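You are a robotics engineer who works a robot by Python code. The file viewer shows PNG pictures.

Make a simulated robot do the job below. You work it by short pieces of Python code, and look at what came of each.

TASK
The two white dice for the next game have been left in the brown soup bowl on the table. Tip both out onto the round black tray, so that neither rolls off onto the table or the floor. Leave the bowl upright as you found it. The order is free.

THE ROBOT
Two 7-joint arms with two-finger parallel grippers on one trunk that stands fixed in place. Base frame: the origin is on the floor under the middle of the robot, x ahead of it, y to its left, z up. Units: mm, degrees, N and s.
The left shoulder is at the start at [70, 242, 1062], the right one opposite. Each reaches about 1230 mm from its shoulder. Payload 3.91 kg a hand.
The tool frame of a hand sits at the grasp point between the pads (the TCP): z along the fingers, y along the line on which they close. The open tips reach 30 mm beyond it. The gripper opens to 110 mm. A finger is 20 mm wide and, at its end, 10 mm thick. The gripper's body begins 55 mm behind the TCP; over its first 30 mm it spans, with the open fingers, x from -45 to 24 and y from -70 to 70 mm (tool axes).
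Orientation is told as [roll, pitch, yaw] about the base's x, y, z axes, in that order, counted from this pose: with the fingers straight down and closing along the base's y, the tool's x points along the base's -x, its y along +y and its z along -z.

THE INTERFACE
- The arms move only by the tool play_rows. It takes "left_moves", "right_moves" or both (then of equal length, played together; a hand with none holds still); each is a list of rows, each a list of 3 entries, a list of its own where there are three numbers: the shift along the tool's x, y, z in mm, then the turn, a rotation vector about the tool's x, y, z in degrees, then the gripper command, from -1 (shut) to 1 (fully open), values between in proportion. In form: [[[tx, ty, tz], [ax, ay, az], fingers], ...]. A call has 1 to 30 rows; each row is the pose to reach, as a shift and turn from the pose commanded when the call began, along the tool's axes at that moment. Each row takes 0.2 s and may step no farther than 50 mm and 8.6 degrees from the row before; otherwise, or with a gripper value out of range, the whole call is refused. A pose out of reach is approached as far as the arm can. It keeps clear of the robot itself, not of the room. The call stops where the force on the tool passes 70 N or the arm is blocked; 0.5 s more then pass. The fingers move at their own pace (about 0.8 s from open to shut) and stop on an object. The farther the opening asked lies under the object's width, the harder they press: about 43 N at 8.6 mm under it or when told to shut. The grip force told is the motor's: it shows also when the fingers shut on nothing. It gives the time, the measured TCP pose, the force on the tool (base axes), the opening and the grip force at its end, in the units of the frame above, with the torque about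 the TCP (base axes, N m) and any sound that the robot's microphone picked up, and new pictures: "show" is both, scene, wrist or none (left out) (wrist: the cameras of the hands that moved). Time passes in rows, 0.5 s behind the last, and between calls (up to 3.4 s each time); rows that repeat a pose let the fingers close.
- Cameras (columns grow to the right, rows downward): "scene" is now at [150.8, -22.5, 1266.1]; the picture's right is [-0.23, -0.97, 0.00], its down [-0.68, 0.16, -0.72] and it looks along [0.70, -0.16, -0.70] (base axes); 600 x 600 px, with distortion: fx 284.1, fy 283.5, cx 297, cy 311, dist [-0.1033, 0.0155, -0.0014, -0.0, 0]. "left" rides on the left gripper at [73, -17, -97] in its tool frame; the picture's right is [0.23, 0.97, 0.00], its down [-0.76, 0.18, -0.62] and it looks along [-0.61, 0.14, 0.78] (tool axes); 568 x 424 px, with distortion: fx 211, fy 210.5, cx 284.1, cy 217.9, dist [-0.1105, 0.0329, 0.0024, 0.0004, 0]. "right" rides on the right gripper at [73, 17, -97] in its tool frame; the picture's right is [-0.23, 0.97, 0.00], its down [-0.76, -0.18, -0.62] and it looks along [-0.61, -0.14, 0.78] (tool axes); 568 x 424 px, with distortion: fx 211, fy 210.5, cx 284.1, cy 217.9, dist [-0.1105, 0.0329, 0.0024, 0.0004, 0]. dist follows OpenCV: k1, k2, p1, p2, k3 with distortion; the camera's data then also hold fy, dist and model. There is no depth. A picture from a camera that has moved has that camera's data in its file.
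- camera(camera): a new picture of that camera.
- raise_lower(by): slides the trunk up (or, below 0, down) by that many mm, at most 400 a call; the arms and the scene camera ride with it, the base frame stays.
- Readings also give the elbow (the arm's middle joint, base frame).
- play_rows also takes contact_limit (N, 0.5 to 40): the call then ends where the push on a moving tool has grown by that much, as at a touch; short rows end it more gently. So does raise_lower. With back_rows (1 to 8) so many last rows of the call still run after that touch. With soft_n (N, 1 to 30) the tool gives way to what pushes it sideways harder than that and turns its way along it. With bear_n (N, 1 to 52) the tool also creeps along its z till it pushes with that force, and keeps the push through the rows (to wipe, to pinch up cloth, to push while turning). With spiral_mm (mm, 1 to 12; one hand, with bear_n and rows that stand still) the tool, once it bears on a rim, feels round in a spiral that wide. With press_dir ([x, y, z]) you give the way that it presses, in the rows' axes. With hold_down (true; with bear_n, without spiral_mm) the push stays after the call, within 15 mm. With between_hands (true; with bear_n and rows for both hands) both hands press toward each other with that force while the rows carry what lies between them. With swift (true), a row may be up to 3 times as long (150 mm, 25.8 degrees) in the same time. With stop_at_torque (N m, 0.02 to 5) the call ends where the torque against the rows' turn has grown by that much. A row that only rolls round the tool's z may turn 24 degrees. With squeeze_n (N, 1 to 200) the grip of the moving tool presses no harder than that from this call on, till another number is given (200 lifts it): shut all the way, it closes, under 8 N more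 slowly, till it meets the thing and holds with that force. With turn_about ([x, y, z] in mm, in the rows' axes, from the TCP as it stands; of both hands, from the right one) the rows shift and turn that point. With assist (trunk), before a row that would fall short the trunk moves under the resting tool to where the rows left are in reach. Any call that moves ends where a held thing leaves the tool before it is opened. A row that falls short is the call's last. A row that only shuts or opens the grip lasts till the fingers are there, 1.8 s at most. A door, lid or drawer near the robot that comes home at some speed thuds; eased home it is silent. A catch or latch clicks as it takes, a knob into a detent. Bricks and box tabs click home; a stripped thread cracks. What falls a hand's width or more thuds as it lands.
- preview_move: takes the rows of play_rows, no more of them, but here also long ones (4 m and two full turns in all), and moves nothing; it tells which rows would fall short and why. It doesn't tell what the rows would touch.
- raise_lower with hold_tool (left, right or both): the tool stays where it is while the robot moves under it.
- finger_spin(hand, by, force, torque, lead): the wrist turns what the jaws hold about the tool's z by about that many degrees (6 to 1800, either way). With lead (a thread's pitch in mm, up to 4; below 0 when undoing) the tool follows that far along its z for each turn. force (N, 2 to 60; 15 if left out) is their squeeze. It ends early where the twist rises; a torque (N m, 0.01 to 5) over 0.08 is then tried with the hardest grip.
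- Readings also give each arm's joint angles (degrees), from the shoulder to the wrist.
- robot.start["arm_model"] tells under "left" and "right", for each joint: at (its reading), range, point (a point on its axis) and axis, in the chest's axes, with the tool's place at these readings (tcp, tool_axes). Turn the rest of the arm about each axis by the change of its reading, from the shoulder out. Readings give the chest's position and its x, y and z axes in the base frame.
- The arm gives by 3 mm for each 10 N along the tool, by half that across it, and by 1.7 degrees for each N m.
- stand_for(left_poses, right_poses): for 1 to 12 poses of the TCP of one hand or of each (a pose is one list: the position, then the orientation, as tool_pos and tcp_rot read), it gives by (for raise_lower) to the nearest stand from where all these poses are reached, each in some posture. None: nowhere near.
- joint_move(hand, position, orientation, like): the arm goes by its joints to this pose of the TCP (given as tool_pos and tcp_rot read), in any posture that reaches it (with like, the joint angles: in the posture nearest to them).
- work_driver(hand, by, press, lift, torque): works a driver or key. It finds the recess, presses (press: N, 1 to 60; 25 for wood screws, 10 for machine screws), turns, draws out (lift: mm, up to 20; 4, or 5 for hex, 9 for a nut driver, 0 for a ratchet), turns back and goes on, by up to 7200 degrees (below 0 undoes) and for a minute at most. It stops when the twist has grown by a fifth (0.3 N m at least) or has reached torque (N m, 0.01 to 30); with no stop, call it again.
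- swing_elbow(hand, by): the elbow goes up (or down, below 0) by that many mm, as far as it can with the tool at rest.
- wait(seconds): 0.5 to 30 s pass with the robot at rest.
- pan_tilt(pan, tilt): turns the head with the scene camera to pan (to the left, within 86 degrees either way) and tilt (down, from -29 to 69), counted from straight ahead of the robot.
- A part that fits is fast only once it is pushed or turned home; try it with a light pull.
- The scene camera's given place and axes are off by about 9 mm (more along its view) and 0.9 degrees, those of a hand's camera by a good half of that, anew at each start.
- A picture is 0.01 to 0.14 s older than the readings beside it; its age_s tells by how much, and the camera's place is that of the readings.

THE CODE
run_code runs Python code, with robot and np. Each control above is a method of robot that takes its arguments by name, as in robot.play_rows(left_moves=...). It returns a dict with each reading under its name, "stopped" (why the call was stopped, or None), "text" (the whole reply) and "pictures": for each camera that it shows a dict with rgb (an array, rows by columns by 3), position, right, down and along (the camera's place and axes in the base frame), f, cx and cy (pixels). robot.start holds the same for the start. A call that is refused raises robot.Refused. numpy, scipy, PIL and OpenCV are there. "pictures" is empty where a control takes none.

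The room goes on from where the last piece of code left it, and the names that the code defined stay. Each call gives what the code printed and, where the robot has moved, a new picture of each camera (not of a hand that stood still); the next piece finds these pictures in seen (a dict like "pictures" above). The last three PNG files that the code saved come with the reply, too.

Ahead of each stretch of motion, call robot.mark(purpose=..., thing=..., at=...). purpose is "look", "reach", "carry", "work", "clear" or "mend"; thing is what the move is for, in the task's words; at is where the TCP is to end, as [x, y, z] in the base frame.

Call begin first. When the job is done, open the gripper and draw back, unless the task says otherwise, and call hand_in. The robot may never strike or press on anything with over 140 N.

Request:
begin()

```text
The code runs in /workdir/runs/start0.
t: 0.0
left_tool_pos: [676.3, 187.2, 1000.0]
left_tcp_rot: [0.1, 0.1, 0.1]
left_wrist_force: [0.1, -0.3, 0.6]
left_torque: [0.04, -0.01, 0.0]
left_width: 110.0
left_finger_force: 0.0
left_joint angles: [75.7, 44.2, -56.5, 116.2, 90.4, -115.3, 69.1]
left_elbow: [471.2, 597.2, 980.6]
right_tool_pos: [741.5, -465.0, 983.7]
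right_tcp_rot: [0.0, 0.0, 0.0]
right_wrist_force: [-0.4, -0.7, 0.1]
right_torque: [-0.01, -0.02, 0.01]
right_width: 110.0
right_finger_force: 0.0
right_joint angles: [66.6, 60.9, -45.6, 103.1, -96.6, 114.9, -143.8]
right_elbow: [343.7, -701.0, 974.0]
trunk travel left (down, up): [-507.0, 433.0]
chest position: [11.2, -0.8, 1060.9]
chest axes: [[1.0, 0.0002, -0.0092], [-0.0002, 1.0, 0.0014], [0.0092, -0.0014, 1.0]]
head pan, tilt: [-13.1, 43.7]
at 0 s; pictures: scene, right, left
```

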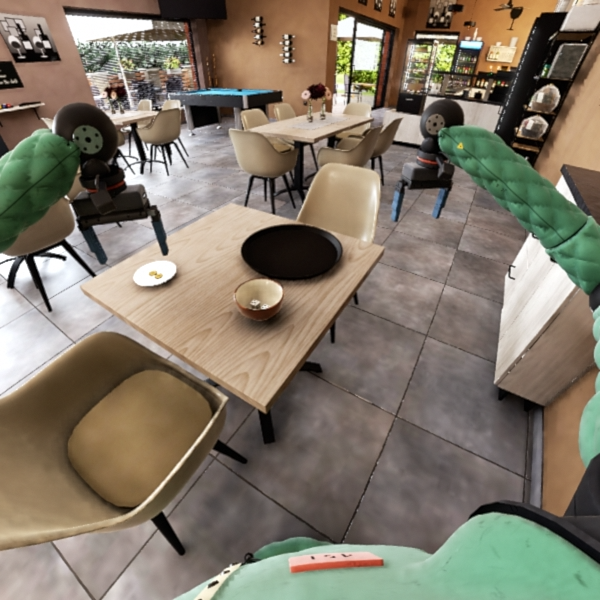

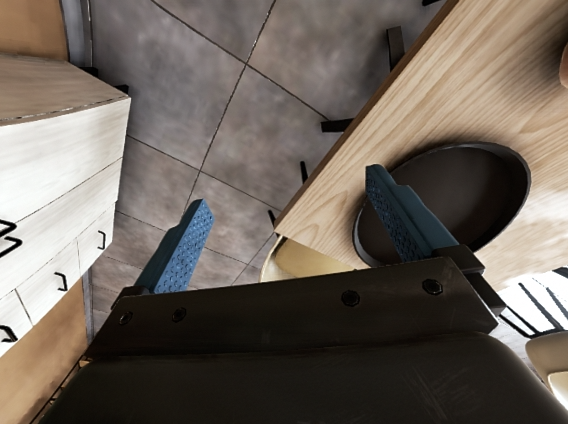

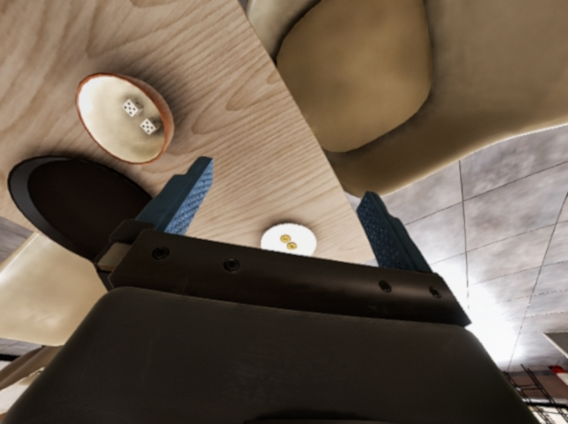

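```python
from PIL import Image
import cv2
S=robot.start
print(S.keys())
for k,p in S['pictures'].items():
    print(k,{a:b for a,b in p.items() if a!='rgb'})
def crop(p,box,name,s=5):
    im=Image.fromarray(p['rgb']).crop(box); im=im.resize((im.width*s,im.height*s),Image.BICUBIC); im.save(name)
P0=S['pictures']
crop(P0['scene'],(210,200,390,340),'a.png',6)
crop(P0['left'],(0,50,200,280),'b.png',5)
crop(P0['right'],(330,20,568,290),'c.png',4)
print(S['arm_model'])
```

```text
dict_keys(['stopped', 'text', 't', 'left_tool_pos', 'left_tcp_rot', 'left_wrist_force', 'left_torque', 'left_width', 'left_finger_force', 'left_joint angles', 'left_elbow', 'right_tool_pos', 'right_tcp_rot', 'right_wrist_force', 'right_torque', 'right_width', 'right_finger_force', 'right_joint angles', 'right_elbow', 'trunk travel left (down, up)', 'chest position', 'chest axes', 'head pan, tilt', 'pictures', 'arm_model'])
scene {'position': array([ 150.8,  -22.5, 1266.1]), 'right': array([-2.259e-01, -9.742e-01,  7.000e-04]), 'down': array([-0.6794,  0.157 , -0.7168]), 'along': array([ 0.6982, -0.1623, -0.6973]), 'f': 284.1, 'cx': 297.0, 'cy': 311.0, 'fy': 283.5, 'dist': array([-0.1033,  0.0155, -0.0014, -0.    ,  0.    ]), 'model': 'radial', 'age_s': 0.024}
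right {'position': array([ 669.1, -447.9, 1080.9]), 'right': array([2.263e-01, 9.741e-01, 2.000e-04]), 'down': array([ 0.7629, -0.1773,  0.6217]), 'along': array([ 0.6056, -0.1405, -0.7833]), 'f': 211.0, 'cx': 284.1, 'cy': 217.9, 'fy': 210.5, 'dist': array([-0.1105,  0.0329,  0.0024,  0.0004,  0.    ]), 'model': 'radial', 'age_s': 0.013}
left {'position': array([ 604.4,  170.3, 1096.1]), 'right': array([-0.2274,  0.9738,  0.0015]), 'down': array([0.7633, 0.1774, 0.6213]), 'along': array([ 0.6047,  0.1424, -0.7836]), 'f': 211.0, 'cx': 284.1, 'cy': 217.9, 'fy': 210.5, 'dist': array([-0.1105,  0.0329,  0.0024,  0.0004,  0.    ]), 'model': 'radial', 'age_s': 0.016}
{'left': {'at': [75.71, 44.18, -56.46, 116.23, 90.43, -115.3, 69.07], 'range': [[-66.0, 170.0], [-23.0, 147.0], [-147.0, 147.0], [2.0, 144.0], [-164.0, 164.0], [-115.0, 115.0], [-172.0, 172.0]], 'point': [[60.3, 157.4, 1.1], [60.3, 244.0, 0.9], [173.3, 357.1, -26.9], [462.8, 598.7, -77.0], [547.9, 477.3, -6.8], [655.2, 191.0, 140.5], [656.2, 190.9, 85.5]], 'axis': [[0.0, -1.0, 0.0014], [0.2379, 0.0014, 0.9713], [-0.6965, -0.6967, 0.1716], [0.1758, -0.3975, -0.9006], [-0.3162, 0.8435, -0.4341], [-0.9336, -0.3581, -0.0158], [-0.0174, 0.0013, 0.9998]], 'slides': [False, False, False, False, False, False, False], 'tcp': [658.5, 190.7, -49.5], 'tool_axes': [[-0.9998, -0.001, -0.0174], [-0.0009, 1.0, -0.0013], [0.0174, -0.0013, -0.9998]]}, 'right': {'at': [66.6, 60.9, -45.64, 103.09, -96.64, 114.93, -143.77], 'range': [[-66.0, 170.0], [-23.0, 147.0], [-147.0, 147.0], [2.0, 144.0], [-164.0, 164.0], [-115.0, 115.0], [-172.0, 172.0]], 'point': [[60.3, -154.3, 1.5], [60.3, -241.0, 1.6], [132.9, -382.8, -28.8], [334.0, -700.7, -85.0], [473.0, -643.6, -19.3], [718.7, -461.3, 127.6], [719.7, -461.4, 72.6]], 'axis': [[0.0, -1.0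, 0.0014], [-0.3888, -0.0013, -0.9213], [0.448, -0.8741, -0.1878], [-0.2849, -0.3387, 0.8967], [0.724, 0.5371, 0.4329], [-0.5912, 0.8065, -0.0121], [0.0172, -0.0023, -0.9998]], 'slides': [False, False, False, False, False, False, False], 'tcp': [722.0, -461.7, -62.3], 'tool_axes': [[-0.9999, -0.0003, -0.0172], [-0.0003, 1.0, -0.0023], [0.0172, -0.0023, -0.9998]]}}
at 0 s; pictures: a.png, b.png, c.png
```

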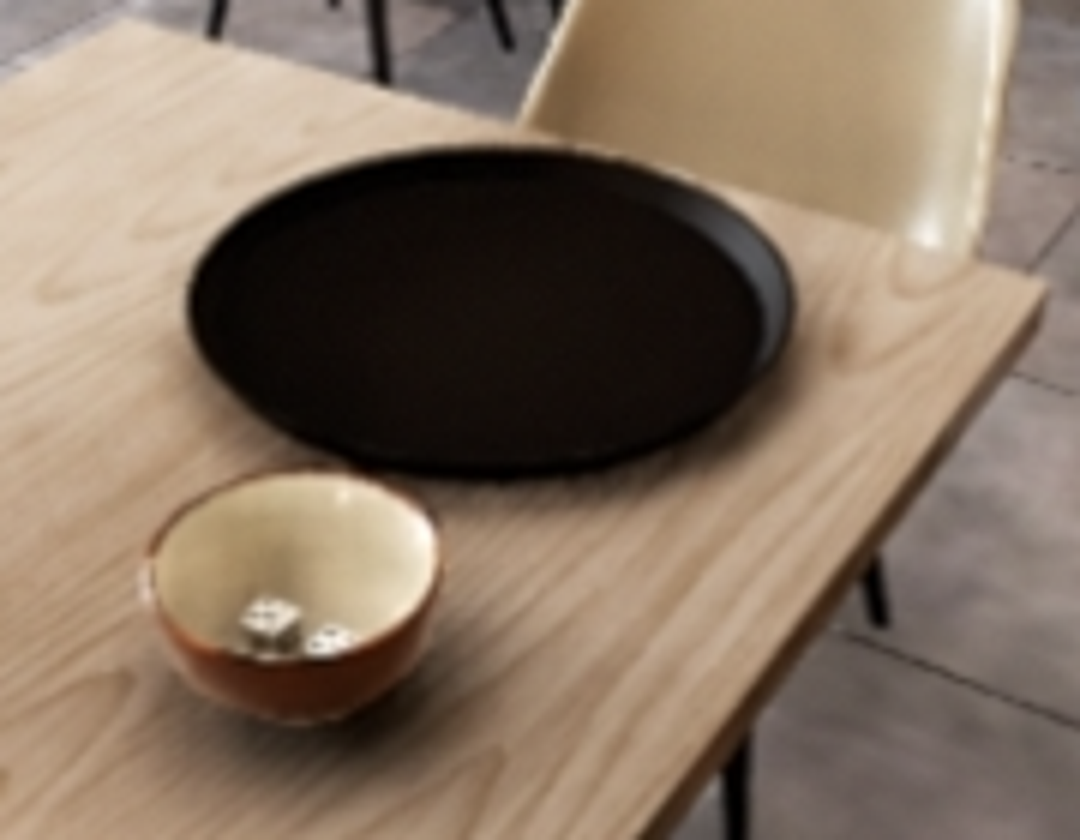

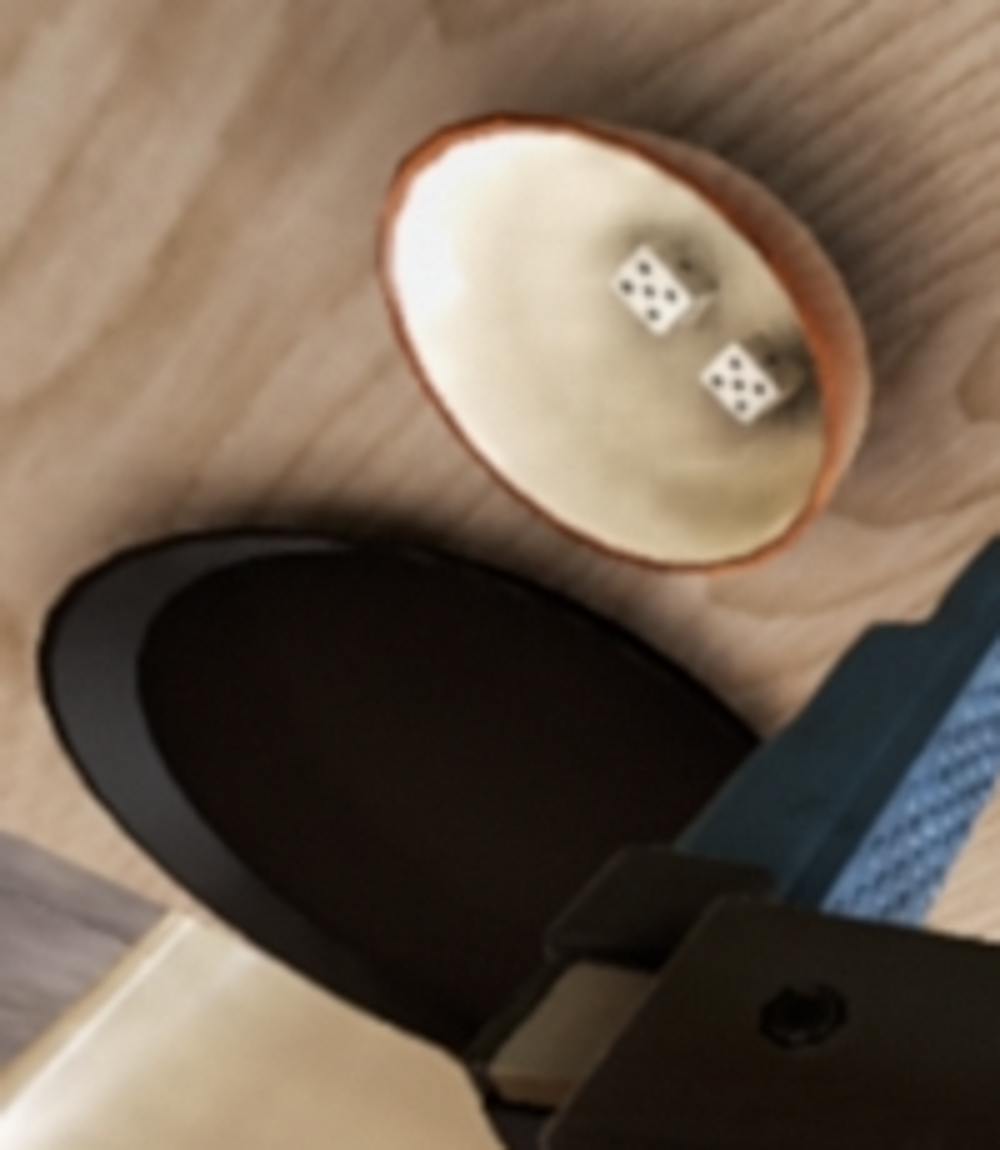

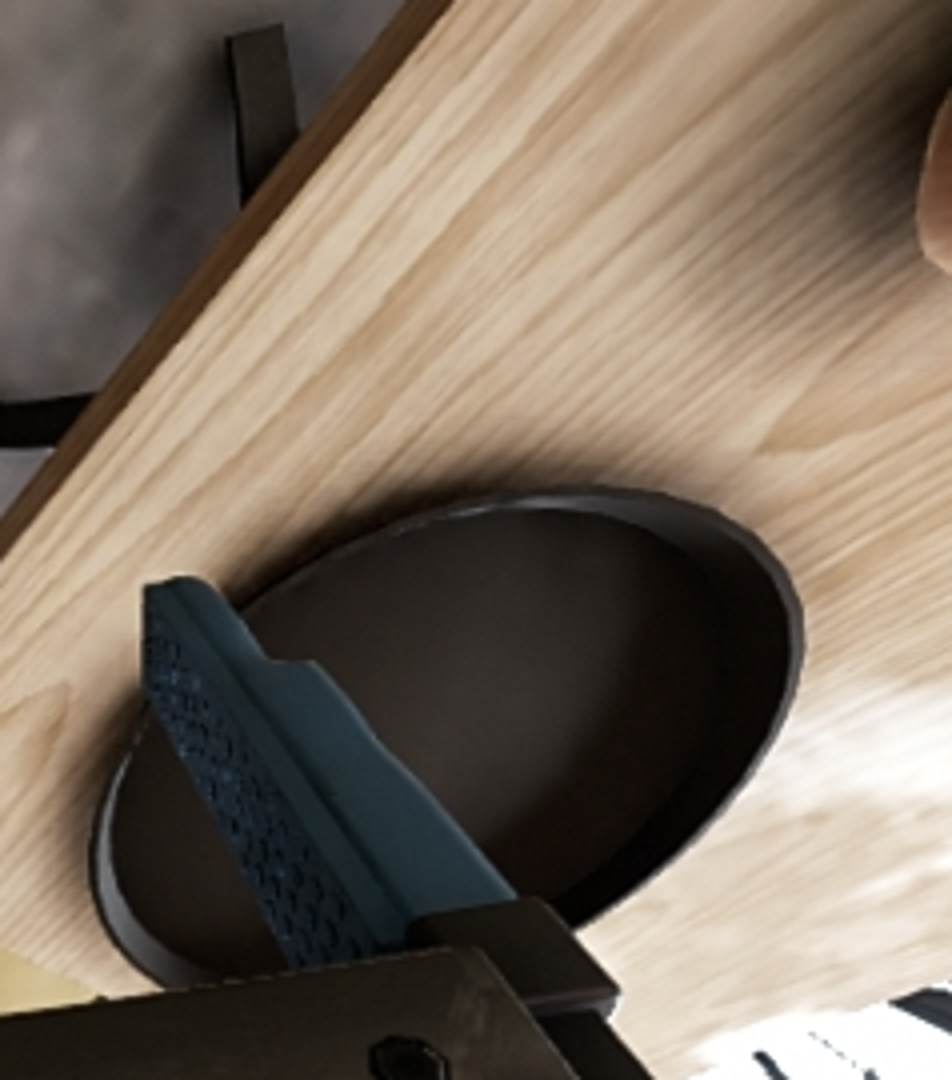

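```python
from scipy.optimize import least_squares
from scipy.spatial.transform import Rotation as Rot
def K(p): return np.array([[p['f'],0,p['cx']],[0,p['fy'],p['cy']],[0,0,1.]])
def Rc(p): return np.array([p['right'],p['down'],p['along']]).T
def rays(p,uv):
    uv=np.array(uv,float).reshape(-1,1,2)
    n=cv2.undistortPointsIter(uv,K(p),np.array(p['dist']),None,None,(cv2.TERM_CRITERIA_COUNT|cv2.TERM_CRITERIA_EPS,100,1e-9)).reshape(-1,2)
    d=np.c_[n,np.ones(len(n))]@Rc(p).T
    return d/np.linalg.norm(d,axis=1)[:,None]
def onz(p,uv,z):
    d=rays(p,uv); return p['position']+d*((z-p['position'][2])/d[:,2])[:,None]
def proj(p,X):
    c=(np.array(X,float).reshape(-1,3)-p['position'])@Rc(p)
    return cv2.projectPoints(c,np.zeros(3),np.zeros(3),K(p),np.array(p['dist']))[0].reshape(-1,2)
def tri(obs):
    A=np.zeros((3,3));b=np.zeros(3)
    for p,uv in obs:
        d=rays(p,uv)[0];M=np.eye(3)-np.outer(d,d);A+=M;b+=M@p['position']
    X=np.linalg.solve(A,b)
    return X,[np.round(proj(p,X)[0]-uv,1) for p,uv in obs]
def un(pts,o,s): return (np.array(pts,float)+.5)/s-.5+np.array(o)
def fitc(obs,x0):
    def f(x):
        r=[]
        for p,uv in obs:
            X=onz(p,uv,x[2]); r+=list(np.hypot(X[:,0]-x[0],X[:,1]-x[1])-x[3])
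        return r
    s=least_squares(f,x0); return s.x.round(1),np.std(s.fun).round(2)
sc,le,ri=P0['scene'],P0['left'],P0['right']
bs=un([(146,570),(165,520),(215,485),(290,465),(350,468),(410,495),(441,540),(432,590),(390,635),(330,660),(260,665),(200,645),(160,610)],(210,200),6)
bl=un([(380,250),(395,175),(440,130),(510,113),(590,122),(836,420),(820,500),(780,550),(700,573),(620,560),(530,510),(450,430),(400,335)],(0,50),5)
print('bowl',fitc([(sc,bs),(le,bl)],[650,-50,800,70]))
ts=un([(187,310),(215,240),(300,180),(400,152),(500,145),(600,155),(700,190),(770,245),(796,310),(770,380),(700,432),(600,467),(490,478),(400,470),(300,440),(220,380)],(210,200),6)
tl=un([(38,660),(60,590),(130,545),(250,525),(400,540),(520,578),(640,640),(750,730),(60,735),(130,840),(240,935),(350,1000),(440,1045)],(0,50),5)
tr=un([(240,608),(350,542),(450,502),(580,485),(680,500),(760,555),(803,640),(785,730),(720,820),(640,885),(590,920),(145,710),(105,790),(88,870),(110,940),(160,985)],(330,20),4)
print('tray',fitc([(sc,ts),(le,tl),(ri,tr)],[850,-150,760,170]))
print('tray lr',fitc([(le,tl),(ri,tr)],[850,-150,760,170]))
print('tray sl',fitc([(sc,ts),(le,tl)],[850,-150,760,170]))
print('tray sr',fitc([(sc,ts),(ri,tr)],[850,-150,760,170]))
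print('die1',tri([(sc,un((270,612),(210,200),6)),(le,un((740,383),(0,50),5))]))
print('die2',tri([(sc,un((332,638),(210,200),6)),(le,un((651,290),(0,50),5))]))
print('corner',tri([(sc,un((1045,283),(210,200),6)),(ri,np.array((275,231.)))]))
print('coins',tri([(sc,np.array((155.5,274.5))),(le,np.array((288.5,242.)))]))
for z in (730,740,750): print(onz(sc,[(81,287),(265,406),(384,247),(231,203)],z))
```

```text
bowl (array([730.2, -51.2, 777.1,  66.1]), np.float64(2.28))
tray (array([1006.6, -188.4,  735.7,  180.2]), np.float64(10.39))
tray lr (array([1018.8, -181.4,  732.9,  186.5]), np.float64(7.95))
tray sl (array([1014.5, -202. ,  723.5,  181.9]), np.float64(2.53))
tray sr (array([1004.1, -190.8,  739.2,  179.8]), np.float64(11.52))
die1 (array([742.03079628, -37.8740505 , 735.84480926]), [array([-0.5,  0.8]), array([-1.3,  0.7])])
die2 (array([716.05411566, -62.99538888, 737.52220963]), [array([-0.6,  0.8]), array([-1.6,  0.8])])
corner (array([ 987.72435102, -549.23789584,  703.93809445]), [array([-1.4, -1.2]), array([-2.1, -1.9])])
coins (array([970.11797876, 265.81788051, 718.31230495]), [array([-0.5,  0.3]), array([-0.7,  0.2])])
[[ 947.29566577  495.85697031  730.        ]
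 [ 431.62651174  -21.14868915  730.        ]
 [ 938.76142407 -526.27773302  730.        ]
 [1449.69332122  -12.79386588  730.        ]]
[[ 932.43844387  486.18793524  740.        ]
 [ 426.38818844  -21.17389547  740.        ]
 [ 924.06339341 -516.8806479   740.        ]
 [1425.46475712  -12.9749167   740.        ]]
[[ 917.58122198  476.51890016  750.        ]
 [ 421.14986515  -21.19910179  750.        ]
 [ 909.36536274 -507.48356279  750.        ]
 [1401.23619303  -13.15596751  750.        ]]
at 0 s; pictures: none, as the robot has not moved
```

```python
R0=np.diag([-1.,1,-1])
def RofRPY(r): return Rot.from_euler('xyz',r,degrees=True).as_matrix()@R0
def RPYof(R): return Rot.from_matrix(R@R0).as_euler('xyz',degrees=True)
def rv(ax,deg): return Rot.from_rotvec(np.array(ax,float)/np.linalg.norm(ax)*np.radians(deg)).as_matrix()
AM=S['arm_model']
def fk(h,q,st=S):
    m=AM[h];R=np.eye(3);t=np.zeros(3);pts=[];axs=[]
    for i in range(7):
        p=np.array(m['point'][i]);a=np.array(m['axis'][i])
        pts.append(R@p+t);axs.append(R@a)
        Ri=rv(a,q[i]-m['at'][i]); t=R@(p-Ri@p)+t; R=R@Ri
    C=np.array(st['chest axes']).T;c=np.array(st['chest position'])
    return C@(R@np.array(m['tcp'])+t)+c, C@R@np.array(m['tool_axes']).T, np.array(pts)@C.T+c, np.array(axs)@C.T
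def ik(h,q,p,R):
    q=np.array(q,float);rg=np.array(AM[h]['range'])
    for _ in range(40):
        P,Rr,pts,axs=fk(h,q)
        e=np.r_[(p-P)/300,Rot.from_matrix(R@Rr.T).as_rotvec()]
        if np.linalg.norm(e)<1e-4:break
        J=np.vstack([np.cross(axs,P-pts).T/300,axs.T])
        q=np.clip(q+np.degrees(J.T@np.linalg.solve(J@J.T+1e-3*np.eye(6),e)),rg[:,0],rg[:,1])
    return q,np.linalg.norm(e)
print(fk('left',S['left_joint angles'])[0])
Z=np.array([0,0,1.])
def grasp(h,phi,tilt,c,r):
    u=np.array([np.cos(np.radians(phi)),np.sin(np.radians(phi)),0]); t=np.cross(Z,u)
    R=rv(t,tilt)@RofRPY([0,0,phi+90 if h=='left' else phi-90])
    return c+u*r,R,u,t
def interp(a,b,s): return a[0]+(b[0]-a[0])*s, Rot.from_rotvec(Rot.from_matrix(b[1]@a[1].T).as_rotvec()*s).as_matrix()@a[1]
def row(base,p,R,g): return [list(map(float,base[1].T@(p-base[0]))),list(map(float,np.degrees(Rot.from_matrix(base[1].T@R).as_rotvec()))),float(g)]
bc=np.array([730,-51,777.]);tc=np.array([1012,-192,718.])
for h,phis in (('left',(-90,-50,-20,0)),('right',(0,20,80))):
  for phi in phis:
    p,R,u,t=grasp(h,phi,15,bc,64)
    st=(np.array(S[h+'_tool_pos']),RofRPY(S[h+'_tcp_rot']))
    lip=bc-u*66
    def pour(a,L): Q=rv(t,-a); return L+Q@(p-lip),Q@R
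    way=[st,(p-R[:,2]*90,R),(p,R),(p+Z*60,R),pour(30,tc+u*20+Z*70),pour(75,tc+u*20+Z*15),pour(100,tc+u*20+Z*10),pour(120,tc+u*20+Z*10)]
    q=S[h+'_joint angles'];print(h,phi,R[:,2].round(2))
    for a,b in zip(way[:-1],way[1:]):
        for s in np.linspace(0,1,9)[1:]: q,e=ik(h,q,*interp(a,b,s))
        f=fk(h,q);print('  ',q.round(),round(e,3),'elb',f[2][3].round(),'wr',f[2][5].round())
    print(robot.preview_move(**{h+'_moves':[row(st,*w,0) for w in way[1:]]})['text'])
```

```text
[ 669.46266134  190.3886226  1005.17883606]
left -90 [-0.    0.26 -0.97]
   [  79.    9.  -78.   90.   76. -115.   78.] 0.0 elb [603. 290. 966.] wr [ 730. -187. 1048.]
   [  74.   11.  -82.   91.   72. -110.   77.] 0.0 elb [591. 315. 923.] wr [ 730. -164.  961.]
   [  77.   11.  -79.   92.   75. -113.   78.] 0.0 elb [598. 314. 952.] wr [ 730. -164. 1021.]
   [ 91. -23. -65.   2.  79. -79.  19.] 0.13 elb [5.56e+02 1.00e+00 1.09e+03] wr [1023. -178. 1093.]
   [ 69.  -5. -46.  41.  93. -68.  27.] 0.0 elb [582. 169. 896.] wr [1012.  -81.  954.]
   [ 60.  -3. -33.  45. 107. -66.  13.] 0.0 elb [554. 195. 819.] wr [1012.   -0.  873.]
   [ 55.  -5. -21.  41. 119. -71.   0.] 0.0 elb [533. 181. 784.] wr [1012.   37.  791.]
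left hand would fall short: row 4, 5 (row 4: joint 2 at its end (1 is at the shoulder); short by 36.0 mm and 3.0 degrees; another posture of the arm reaches the last pose; with assist the robot looks for a place from which the rows are in reach)
left -50 [-0.17  0.2  -0.97]
   [  78.    9.  -75.   80.   81. -115.  110.] 0.0 elb [603. 289. 963.] wr [ 818. -155. 1048.]
   [  74.   11.  -78.   83.   78. -110.  110.] 0.0 elb [589. 313. 916.] wr [ 803. -138.  961.]
   [  76.   11.  -76.   84.   81. -114.  111.] 0.0 elb [596. 312. 945.] wr [ 803. -138. 1021.]
   [ 100.   -9. -107.   41.  122.  -71.   87.] 1.393 elb [ 595.  128. 1144.] wr [ 961. -212. 1120.]
   [  86.  -23.  -87.    2.  152. -115.  -30.] 1.878 elb [ 554.   -2. 1029.] wr [1021. -179.  995.]
   [ -66.  -23. -147.    2. -164. -115.  172.] 5.909 elb [-389.   13.  891.] wr [-806. -172.  687.]
   [ -66.  -23. -147.    2. -164. -115.  172.] 5.773 elb [-389.   13.  891.] wr [-806. -172.  687.]
left hand would fall short: row 4, 5 (row 4: joint 2 at its end (1 is at the shoulder); short by 93.0 mm and 8.0 degrees; another posture of the arm reaches the last pose; with assist the robot looks for a place from which the rows are in reach)
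left -20 [-0.24  0.09 -0.97]
   [  76.   12.  -71.   78.   84. -114.  135.] 0.0 elb [596. 317. 948.] wr [ 858.  -98. 1048.]
   [  71.   14.  -73.   81.   81. -109.  136.] 0.0 elb [580. 336. 900.] wr [836. -90. 961.]
   [  74.   13.  -71.   82.   83. -113.  137.] 0.0 elb [589. 335. 927.] wr [ 836.  -90. 1021.]
   [  69.  -23. -119.    2.  117.  -85.   61.] 0.401 elb [518.   2. 871.] wr [ 958. -177.  714.]
   [ 82.   4. -88.  61.  34. -44. 150.] 0.0 elb [608. 246. 985.] wr [ 908. -154.  954.]
   [ 68.  10. -78.  76. -13. -44. 172.] 0.0 elb [575. 304. 871.] wr [ 832. -126.  873.]
   [ 42.   1. -46.  78. -58. -26. 172.] 0.0 elb [452. 230. 676.] wr [ 797. -114.  791.]
left hand would fall short: row 4, 5 (row 4: the arm is stretched; short by 105.0 mm and 9.0 degrees; another posture of the arm reaches the last pose; with assist the robot looks for a place from which the rows are in reach)
left 0 [-0.26  0.   -0.97]
   [  75.   15.  -68.   79.   85. -112.  154.] 0.0 elb [588. 349. 934.] wr [ 866.  -51. 1048.]
   [  69.   16.  -70.   82.   82. -107.  154.] 0.0 elb [571. 362. 887.] wr [843. -51. 961.]
   [  72.   16.  -68.   83.   85. -110.  156.] 0.0 elb [580. 361. 914.] wr [ 843.  -51. 1021.]
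   [  82.  -23. -126.    2.  122.  -81.  105.] 0.342 elb [551.   4. 976.] wr [1015. -176.  926.]
   [ -66.  -23. -147.    2. -164. -115.  172.] 6.222 elb [-389.   13.  891.] wr [-806. -172.  687.]
   [ -66.  -23. -147.    2. -164. -115.  172.] 5.952 elb [-389.   13.  891.] wr [-806. -172.  687.]
   [ -66.  -23. -147.    2. -164. -115.  172.] 5.763 elb [-389.   13.  891.] wr [-806. -172.  687.]
left hand would fall short: row 4, 5 (row 4: the arm is stretched; short by 91.0 mm and 7.0 degrees; another posture of the arm reaches the last pose; with assist the robot looks for a place from which the rows are in reach)
right 0 [-0.26  0.   -0.97]
   [ 73.  24. -65.  85. -94. 113. -30.] 0.0 elb [ 562. -429.  926.] wr [ 866.  -51. 1047.]
   [ 67.  25. -68.  88. -98. 109. -30.] 0.0 elb [ 542. -443.  882.] wr [843. -51. 960.]
   [ 70.  25. -66.  89. -95. 112. -28.] 0.0 elb [ 551. -442.  908.] wr [ 843.  -51. 1020.]
   [  83.   10.  -68.   29. -116.   80.  -73.] 0.0 elb [ 608. -304. 1014.] wr [1095. -192. 1036.]
   [  71.   34.  -71.   81. -154.   55.  -32.] 0.0 elb [ 519. -513.  921.] wr [ 901. -192.  953.]
   [ 114.   20. -147.   93. -164.   58.   57.] 0.328 elb [ 556. -408. 1240.] wr [ 817. -155.  896.]
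   [ 114.   11. -147.   98. -164.   83.   73.] 0.585 elb [ 574. -325. 1246.] wr [763. -52. 871.]
right hand would fall short: row 6, 7 (row 6: joint 5 at its end (1 is at the shoulder); short by 35.0 mm and 17.0 degrees; another posture of the arm reaches the last pose; with assist the robot looks for a place from which the rows are in reach)
right 20 [-0.24 -0.09 -0.97]
   [ 75.  21. -69.  84. -95. 115. -48.] 0.0 elb [ 575. -404.  943.] wr [ 858.   -4. 1047.]
   [ 70.  23. -72.  87. -99. 110. -48.] 0.0 elb [ 556. -422.  898.] wr [836. -12. 960.]
   [ 73.  23. -70.  88. -96. 113. -46.] 0.0 elb [ 564. -421.  924.] wr [ 836.  -12. 1020.]
   [  83.    9.  -68.   31. -112.   80.  -91.] 0.0 elb [ 608. -296. 1010.] wr [1090. -163. 1036.]
   [  66.   34.  -63.   80. -137.   43.  -61.] 0.0 elb [ 504. -519.  889.] wr [ 908. -230.  953.]
   [  44.   33.  -40.   91. -164.   27.  -56.] 0.001 elb [ 420. -512.  746.] wr [ 832. -258.  873.]
   [  29.   22.  -21.   92. -164.    7.  -76.] 0.0 elb [ 349. -429.  636.] wr [ 797. -270.  791.]
every row is in reach
right 80 [-0.04 -0.25 -0.97]
   [  79.   19.  -77.   95. -102.  115.  -96.] 0.0 elb [ 587. -381.  966.] wr [ 754.   83. 1047.]
   [  74.   21.  -80.   96. -106.  110.  -97.] 0.0 elb [ 570. -405.  925.] wr [750.  60. 960.]
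   [  77.   21.  -78.   97. -103.  114.  -97.] 0.0 elb [ 577. -405.  953.] wr [ 750.   60. 1020.]
   [  78.   15.  -66.   53. -101.   89. -136.] 0.0 elb [ 594. -353.  970.] wr [1026. -110. 1036.]
   [  62.   25.  -43.   62.  -78.   72. -151.] 0.0 elb [ 526. -450.  852.] wr [ 993. -301.  954.]
   [  53.   24.  -29.   60.  -62.   71. -164.] 0.0 elb [ 490. -449.  787.] wr [ 979. -381.  873.]
   [  47.   18.  -12.   55.  -55.   78. -172.] 0.005 elb [ 475. -399.  736.] wr [ 972. -417.  791.]
every row is in reach
at 0 s; pictures: scene
```

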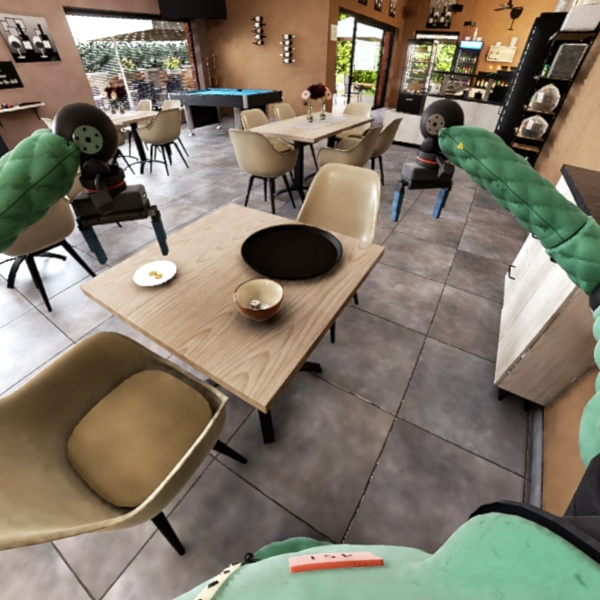

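```python
cmd=(np.array(S['left_tool_pos']),RofRPY(S['left_tcp_rot'])); gcur=1.0
def ease(s): return s*s*(3-2*s)
def play(poses,gs,**kw):
    global cmd,gcur,last
    rows=[row(cmd,p,R,g) for (p,R),g in zip(poses,gs)]
    r=robot.play_rows(left_moves=rows,**kw); last=r
    cmd=poses[-1] if not r['stopped'] else (np.array(r['left_tool_pos']),RofRPY(r['left_tcp_rot']))
    gcur=gs[-1]
    print('\n'.join(l for l in r['text'].split('\n') if not l.startswith('right_')))
    print('aim',poses[-1][0].round(1),RPYof(poses[-1][1]).round(1))
    return r
def go(p,R,n,g=None,**kw):
    g=gcur if g is None else g
    ss=[ease(i/n) for i in range(1,n+1)]
    return play([interp(cmd,(p,R),s) for s in ss],[gcur+(g-gcur)*s for s in ss],**kw)
pg,Rg,u,t=grasp('left',-90,15,bc,64)
hov=pg-Rg[:,2]*80
robot.mark(purpose='reach',thing='brown soup bowl',at=[float(x) for x in pg])
r=go(hov,Rg,12,g=-0.15)
```

```text
t: 3.6
left_tool_pos: [728.8, -133.6, 856.1]
left_tcp_rot: [14.8, 0.1, -0.1]
left_wrist_force: [0.5, 0.3, 0.5]
left_torque: [0.03, -0.01, -0.02]
left_width: 47.9
left_finger_force: 0.2
left_joint angles: [92.9, 10.9, -95.2, 92.5, 90.0, -99.5, 81.2]
left_elbow: [605.9, 309.0, 1088.8]
left joints allow a turn about the tool's z of: [250.0, -90.0]
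trunk travel left (down, up): [-507.0, 433.0]
chest position: [11.2, -3.2, 1062.7]
chest axes: [[0.9999, 0.0, -0.01], [0.0, 1.0, 0.0041], [0.01, -0.0041, 0.9999]]
head pan, tilt: [-13.1, 43.7]
aim [ 730.  -135.7  854.3] [15.  0.  0.]
at 4 s; pictures: scene, left
```

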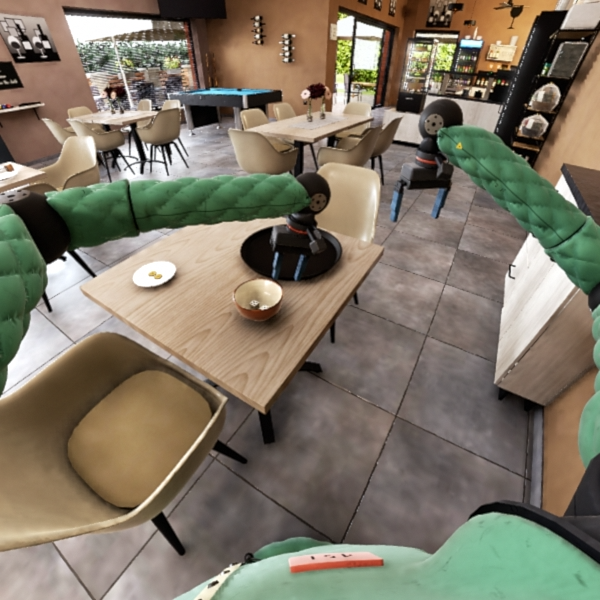

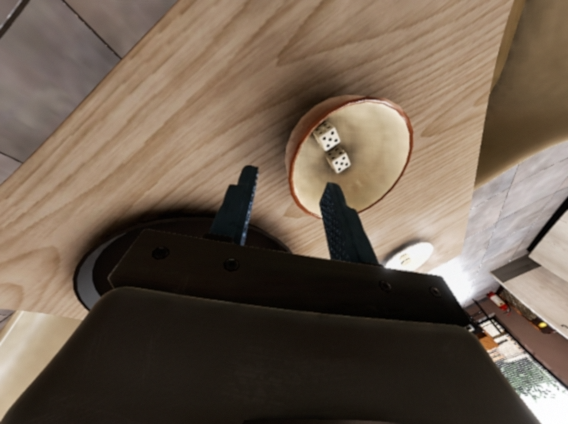

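```python
P1=dict(seen)
crop(P1['left'],(270,80,430,240),'a.png',6)
crop(P1['scene'],(220,230,330,335),'b.png',9)
crop(P1['left'],(60,190,300,330),'c.png',4)
print({a:b for a,b in P1['left'].items() if a!='rgb'})
```

```text
{'position': array([ 657.8, -174.3,  945.5]), 'right': array([-0.2252,  0.9419,  0.2492]), 'down': array([0.7628, 0.0113, 0.6465]), 'along': array([ 0.6061,  0.3356, -0.7211]), 'f': 211.0, 'cx': 284.1, 'cy': 217.9, 'fy': 210.5, 'dist': array([-0.1105,  0.0329,  0.0024,  0.0004,  0.    ]), 'model': 'radial', 'age_s': 0.024}
at 4 s; pictures: a.png, b.png, c.png
```

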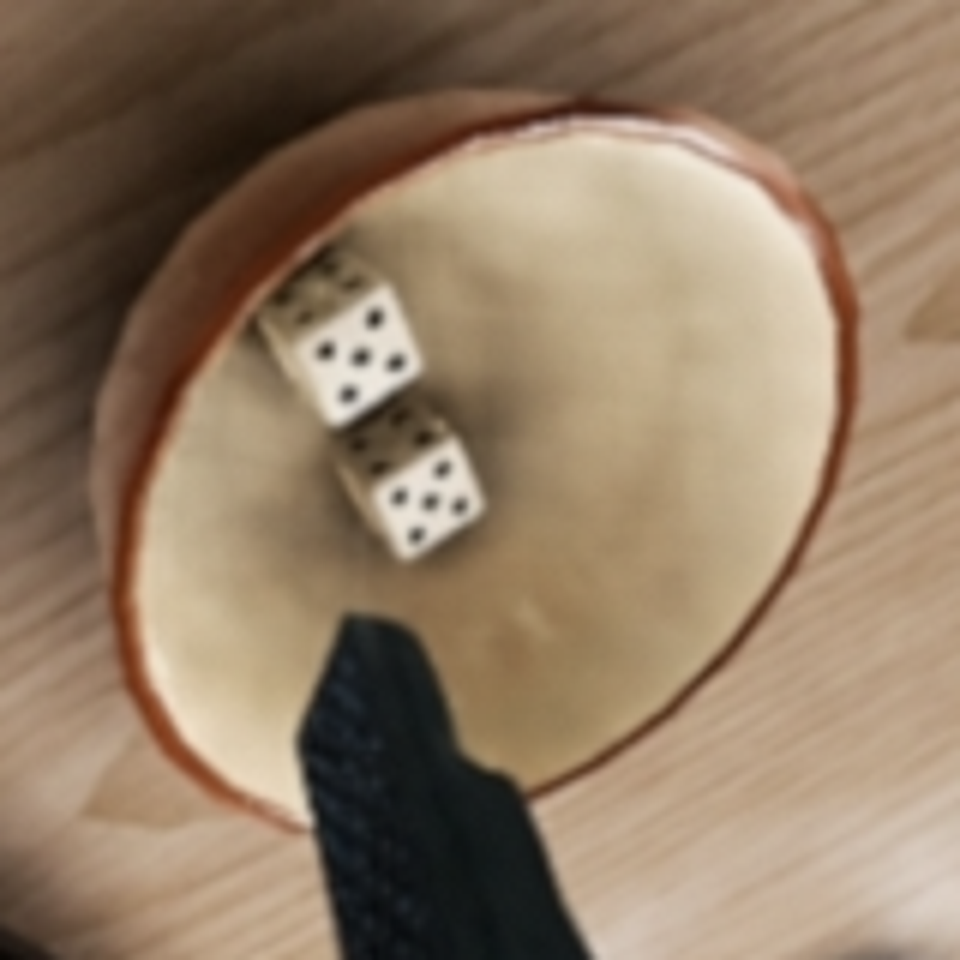

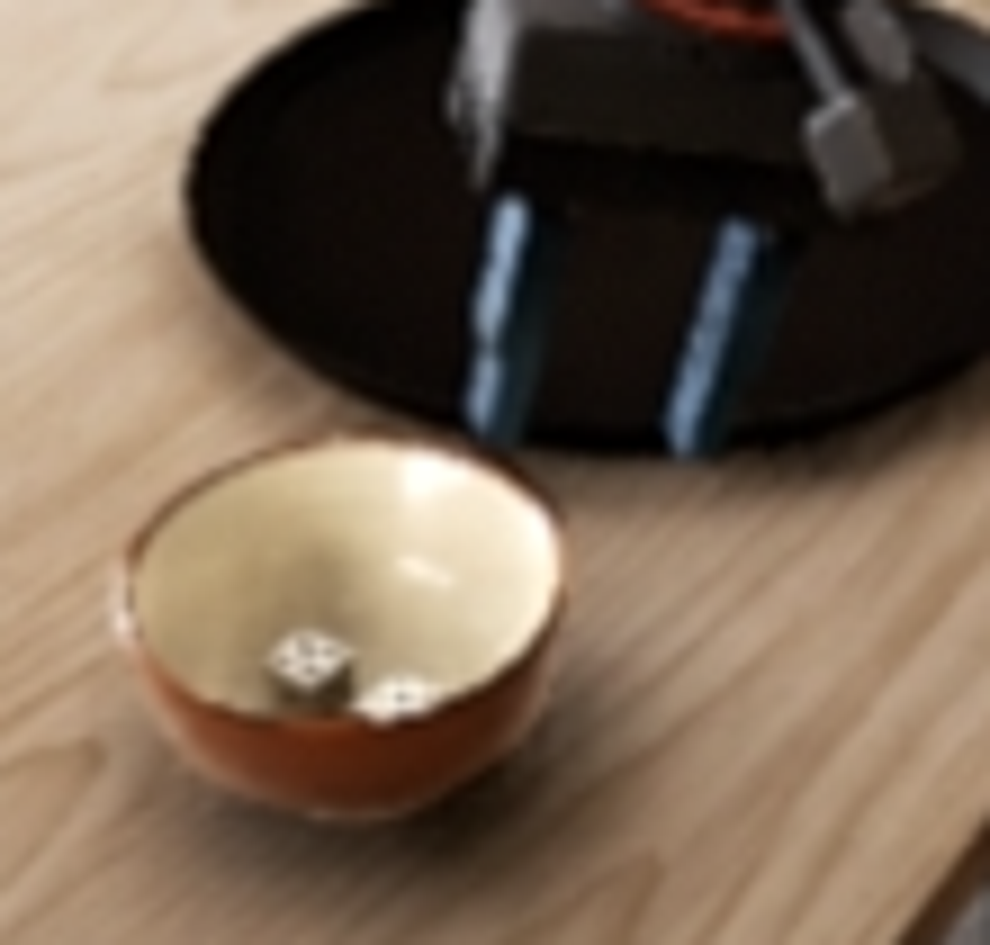

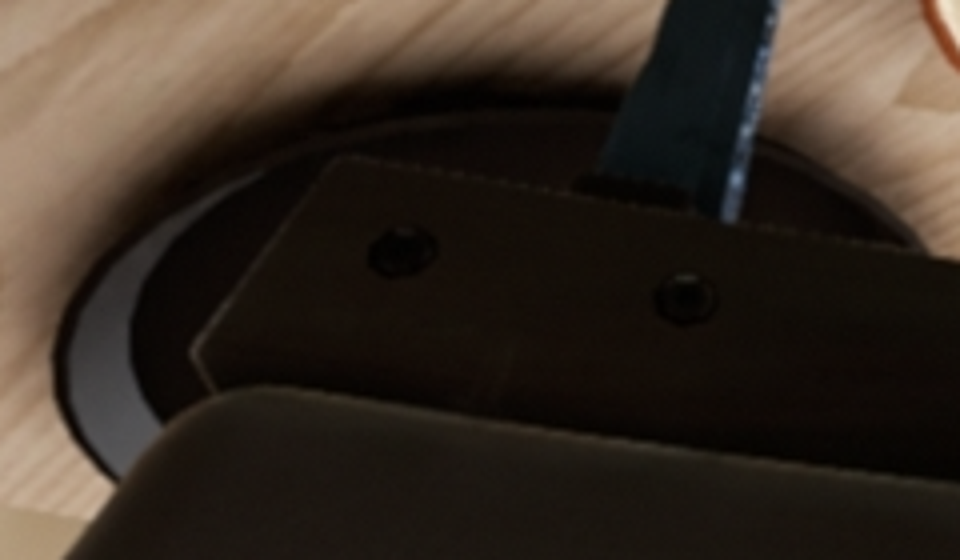

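```python
l1,s1=P1['left'],P1['scene']
bi_l1=un([(138,560),(160,460),(215,355),(290,270),(360,205),(450,160),(560,135),(660,142),(750,180),(810,240),(838,330),(832,440),(795,550),(730,645),(650,718),(550,785),(260,797),(190,745),(148,660)],(270,80),6)
bi_l0=un([(391,250),(410,185),(450,145),(510,128),(590,138),(670,178),(740,240),(795,320),(822,410),(812,490),(775,542),(700,565),(620,552),(530,502),(455,422),(408,330)],(0,50),5)
bi_s=un([(137,600),(165,530),(240,475),(340,448),(430,452),(510,485),(557,545),(545,610),(490,675),(420,708),(320,718),(230,705),(165,660)],(220,230),9)
t_l1=un([(110,485),(70,425),(52,360),(72,295),(130,228),(770,138),(850,182),(920,240)],(60,190),4)
print(fitc([(l1,bi_l1),(le,bi_l0)],[730,-50,777,64]))
def edge(p,a,b,n=12,w=4):
    # strongest colour step across the line a-b
    im=cv2.GaussianBlur(p['rgb'].astype(np.float32),(0,0),0.7);a=np.array(a,float);b=np.array(b,float)
    d=(b-a)/np.linalg.norm(b-a);nn=np.array([-d[1],d[0]]);out=[]
    for s in np.linspace(0,1,n):
        c=a+(b-a)*s;k=np.arange(-w,w+.01,.25);pts=(c+k[:,None]*nn).astype(np.float32)
        v=cv2.remap(im,pts[None,:,0],pts[None,:,1],cv2.INTER_CUBIC)[0]
        g=np.linalg.norm(np.gradient(v,axis=0),axis=1);out.append(pts[np.argmax(g)])
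    return np.array(out)
eA=[('l',le,edge(le,(245,14),(345,195))),('l',l1,edge(l1,(510,12),(476,180))),('s',sc,edge(sc,(88,291),(258,401),w=2))]
eB=[('l',l1,edge(l1,(170,8),(8,178))),('s',sc,edge(sc,(272,397),(380,252),w=3)),('r',ri,edge(ri,(279,228),(440,22),w=3))]
def adj(p,x):
    q=dict(p);R=Rc(p);q['position']=p['position']+R@x[:3];R=R@Rot.from_rotvec(np.radians(x[3:])).as_matrix()
    q['right'],q['down'],q['along']=R.T;return q
th=np.linspace(0,2*np.pi,721)
def curve_res(p,C,uv):
    q=proj(p,C);out=[]
    for w in uv:
        i=min(np.argmin(np.linalg.norm(q-w,axis=1)),len(q)-2);d=q[i+1]-q[i];d/=np.linalg.norm(d);e=w-q[i];out.append(d[0]*e[1]-d[1]*e[0])
    return out
def circ(c): return np.c_[c[0]+c[3]*np.cos(th),c[1]+c[3]*np.sin(th),np.full_like(th,c[2])]
def f(x,split=False):
    o={'l':x[:6],'s':x[6:12],'r':x[12:18]};r=[]
    r.append(list(x[:18]/np.array([3,3,3,.3,.3,.3,5,5,7,.55,.55,.55,3,3,3,.3,.3,.3])))
    for k,p,uv in (('l',l1,bi_l1),('l',le,bi_l0),('s',s1,bi_s)): r.append(curve_res(adj(p,o[k]),circ(x[18:22]),uv))
    for k,p,uv in (('l',l1,t_l1),('l',le,tl),('s',sc,ts),('r',ri,tr)): r.append(curve_res(adj(p,o[k]),circ(x[22:26]),uv))
    for X,ob in ((x[26:29],((431,501),(738,383),(311,657))),(x[29:32],((361,357),(649,291),(402,697)))):
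        r.append(list(2*np.r_[proj(adj(l1,o['l']),X)[0]-un(ob[0],(270,80),6),proj(adj(le,o['l']),X)[0]-un(ob[1],(0,50),5),proj(adj(s1,o['s']),X)[0]-un(ob[2],(220,230),9)]))
    for E,(a,d) in ((eA,x[33:35]),(eB,x[35:37])):
        for k,p,uv in E:
            q=adj(p,o[k]);n=np.array([np.cos(a),np.sin(a),0]);A=n*d+Z*x[32]-q['position'];N=np.cross(A,np.cross(Z,n));N/=np.linalg.norm(N)
            r.append(list(0.7*p['f']*rays(q,uv)@N))
    return r if split else np.concatenate(r)
x0=np.r_[np.zeros(18),730,-51,777,63,1012,-192,735,182,742,-38,736,716,-63,737,712,np.pi/4,300,-np.pi/4,320]
sol=least_squares(f,x0,loss='soft_l1',x_scale='jac');X=sol.x
np.set_printoptions(suppress=True,linewidth=150)
print('cams',X[:18].round(2));print('bowl',X[18:22].round(1),'tray',X[22:26].round(1),'dice',X[26:32].round(1),'table',X[32:].round(2))
print([np.sqrt(np.mean(np.square(a))).round(2) for a in f(X,True)])
```

```text
(array([726.6, -43.3, 786. ,  61.3]), np.float64(1.27))
cams [-4.11  0.91 -5.78 -0.23 -0.26 -0.51 -1.4  -3.2   0.1   0.48 -0.05 -0.56  1.85 -2.73  1.49  0.08 -0.18 -0.72]
bowl [726.7 -51.7 790.8  61.3] tray [1005.1 -196.3  745.5  177.6] dice [739.  -38.9 750.6 714.3 -64.3 750.6] table [ 722.19   87.19  334.    -21.2  -297.49]
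[np.float64(1.05), np.float64(0.43), np.float64(0.36), np.float64(0.31), np.float64(1.02), np.float64(0.77), np.float64(0.66), np.float64(0.9), np.float64(0.15), np.float64(0.47), np.float64(0.54), np.float64(0.2), np.float64(0.16), np.float64(0.24), np.float64(0.36), np.float64(0.25)]
at 4 s; pictures: none, as the robot has not moved
```

```python
ol,os_=X[:6],X[6:12]
sil=[(adj(l1,ol),un([(560,97),(470,88),(400,100),(280,148),(190,225),(130,315),(95,420),(92,500),(105,570)],(270,80),6)),
(adj(le,ol),un([(660,133),(730,165),(800,225),(850,300),(871,380),(862,440)],(0,50),5)),
(adj(s1,os_),un([(140,680),(175,740),(240,790),(300,815),(360,822),(420,808),(490,762),(540,700),(562,620)],(220,230),9))]
for z in range(790,720,-5):
    print(z,[np.linalg.norm(onz(p,uv,z)[:,:2]-X[18:20],axis=1).min().round(1) for p,uv in sil])
pm=np.array(last['left_tool_pos']);Rm=RofRPY(last['left_tcp_rot'])
tips=np.array([pm+Rm@np.array([x,y,30]) for x in (10,-10) for y in (24,34,-24,-34)])
print(((proj(adj(l1,ol),tips)-(270,80)+.5)*6).round(),((proj(l1,tips)-(270,80)+.5)*6).round())
print(((proj(adj(s1,os_),tips)-(220,230)+.5)*9).round())
im=Image.fromarray(l1['rgb']).crop((200,150,390,270)).resize((190*6,120*6),Image.BICUBIC);a=np.array(im)
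for c,q in (((255,0,0),adj(l1,ol)),((0,255,0),l1)):
    for w in (proj(q,tips)-(200,150)+.5)*6: cv2.circle(a,tuple(map(int,w)),4,c,-1)
Image.fromarray(a).save('a.png')
```

```text
790 [np.float64(65.7), np.float64(70.6), np.float64(65.5)]
785 [np.float64(64.5), np.float64(68.7), np.float64(63.8)]
780 [np.float64(63.4), np.float64(66.9), np.float64(62.6)]
775 [np.float64(62.3), np.float64(65.3), np.float64(61.9)]
770 [np.float64(61.4), np.float64(63.8), np.float64(61.7)]
765 [np.float64(60.7), np.float64(62.4), np.float64(61.3)]
760 [np.float64(60.1), np.float64(61.1), np.float64(58.9)]
755 [np.float64(59.1), np.float64(59.1), np.float64(57.0)]
750 [np.float64(57.6), np.float64(56.5), np.float64(54.3)]
745 [np.float64(55.4), np.float64(53.9), np.float64(50.8)]
740 [np.float64(53.2), np.float64(51.4), np.float64(47.4)]
735 [np.float64(50.9), np.float64(48.9), np.float64(44.2)]
730 [np.float64(48.7), np.float64(46.2), np.float64(39.6)]
725 [np.float64(46.5), np.float64(43.5), np.float64(35.0)]
[[ 349.  606.]
 [ 428.  624.]
 [ -55.  517.]
 [-143.  498.]
 [ 294.  741.]
 [ 368.  757.]
 [ -82.  664.]
 [-164.  648.]] [[ 315.  608.]
 [ 398.  626.]
 [-107.  519.]
 [-199.  500.]
 [ 261.  749.]
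 [ 338.  764.]
 [-131.  673.]
 [-216.  657.]]
[[519. 453.]
 [485. 450.]
 [682. 466.]
 [715. 469.]
 [508. 411.]
 [473. 408.]
 [667. 425.]
 [700. 428.]]
at 4 s; pictures: a.png
```

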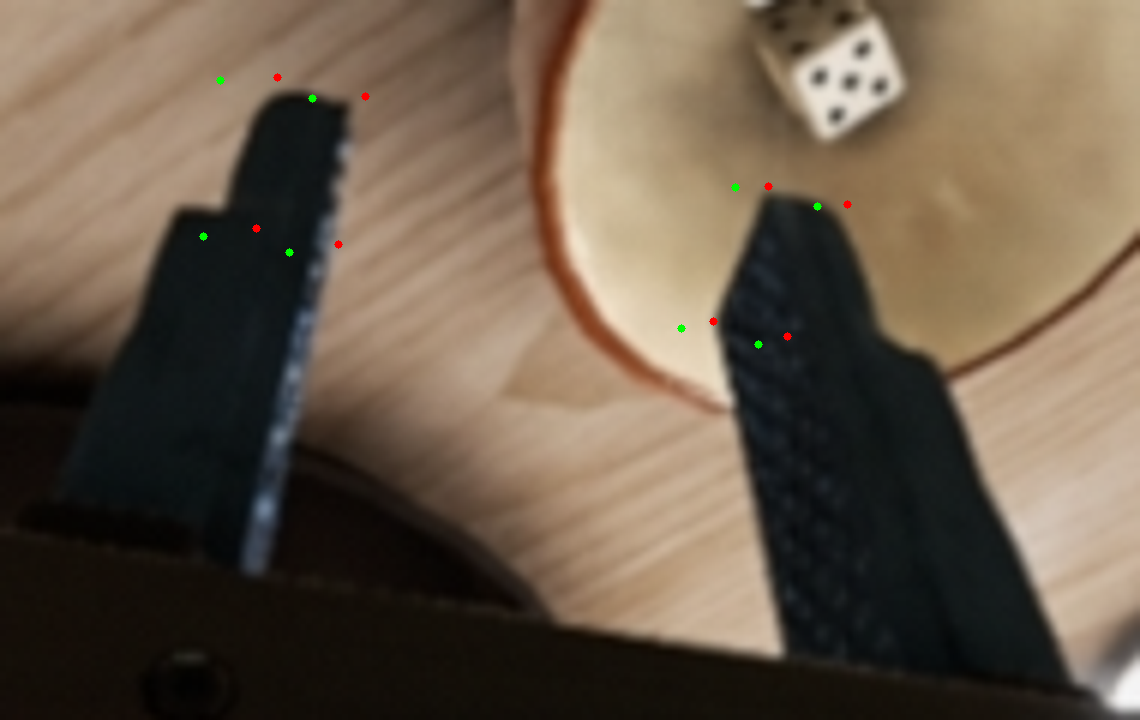

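```python
bc=np.array([726.7,-51.7,792.]);tc=np.array([1005.,-196,726.])
pg,Rg,u,t=grasp('left',-90,12,bc+Z*4.5,64)
off=np.array(last['left_tool_pos'])-cmd[0]
robot.mark(purpose='reach',thing='brown soup bowl',at=[float(x) for x in pg])
r=go(pg-off*0.7,Rg,6,g=-0.45)
```

```text
t: 5.3
left_tool_pos: [727.0, -114.6, 797.7]
left_tcp_rot: [11.9, -0.1, -0.3]
left_wrist_force: [-0.4, -0.3, 1.2]
left_torque: [-0.01, 0.04, 0.03]
left_width: 30.8
left_finger_force: 0.1
left_joint angles: [90.2, 13.5, -97.5, 94.9, 87.0, -94.0, 81.4]
left_elbow: [604.8, 332.6, 1056.7]
left joints allow a turn about the tool's z of: [250.0, -90.0]
trunk travel left (down, up): [-507.0, 433.0]
chest position: [10.9, -3.5, 1060.0]
chest axes: [[0.9999, -0.0001, -0.0107], [0.0002, 1.0, 0.0038], [0.0107, -0.0038, 0.9999]]
head pan, tilt: [-13.1, 43.7]
aim [ 727.5 -117.2  795.2] [12.  0.  0.]
at 5 s; pictures: scene, left
```

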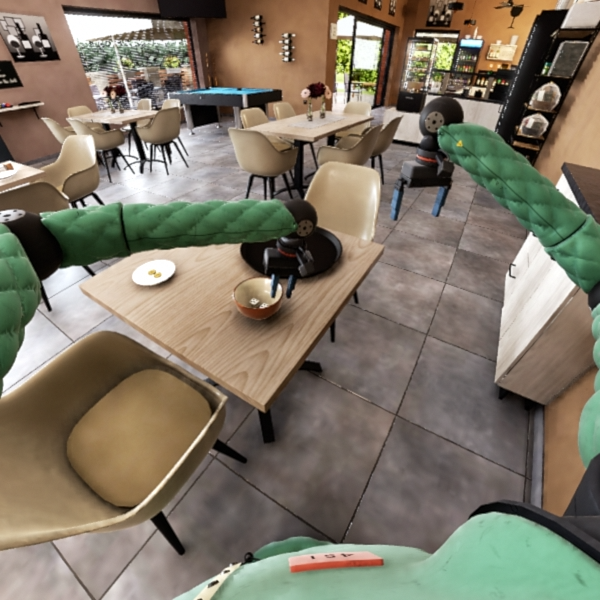

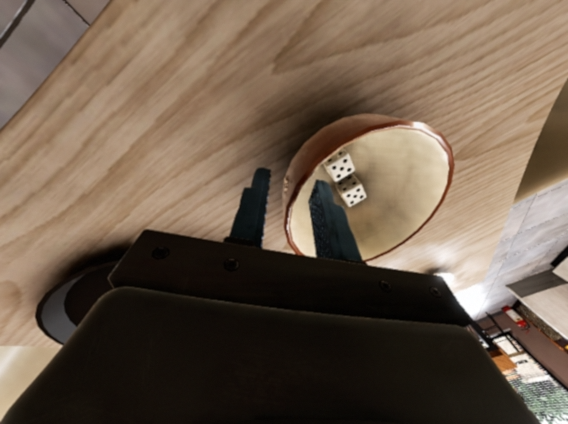

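```python
P2=dict(seen)
def overlay(p,box,s,curves,name):
    a=np.array(Image.fromarray(p['rgb']).crop(box).resize(((box[2]-box[0])*s,(box[3]-box[1])*s),Image.BICUBIC))
    for C,c in curves:
        for w in (proj(p,C)-box[:2]+.5)*s:
            if np.all(np.abs(w)<1e4): cv2.circle(a,tuple(map(int,w)),2,c,-1)
    Image.fromarray(a).save(name)
overlay(adj(P2['left'],ol),(220,100,470,280),5,[(circ(X[18:22])[::10],(0,255,0)),(X[26:32].reshape(2,3),(255,0,0))],'a.png')
```

```text
at 5 s; pictures: a.png
```

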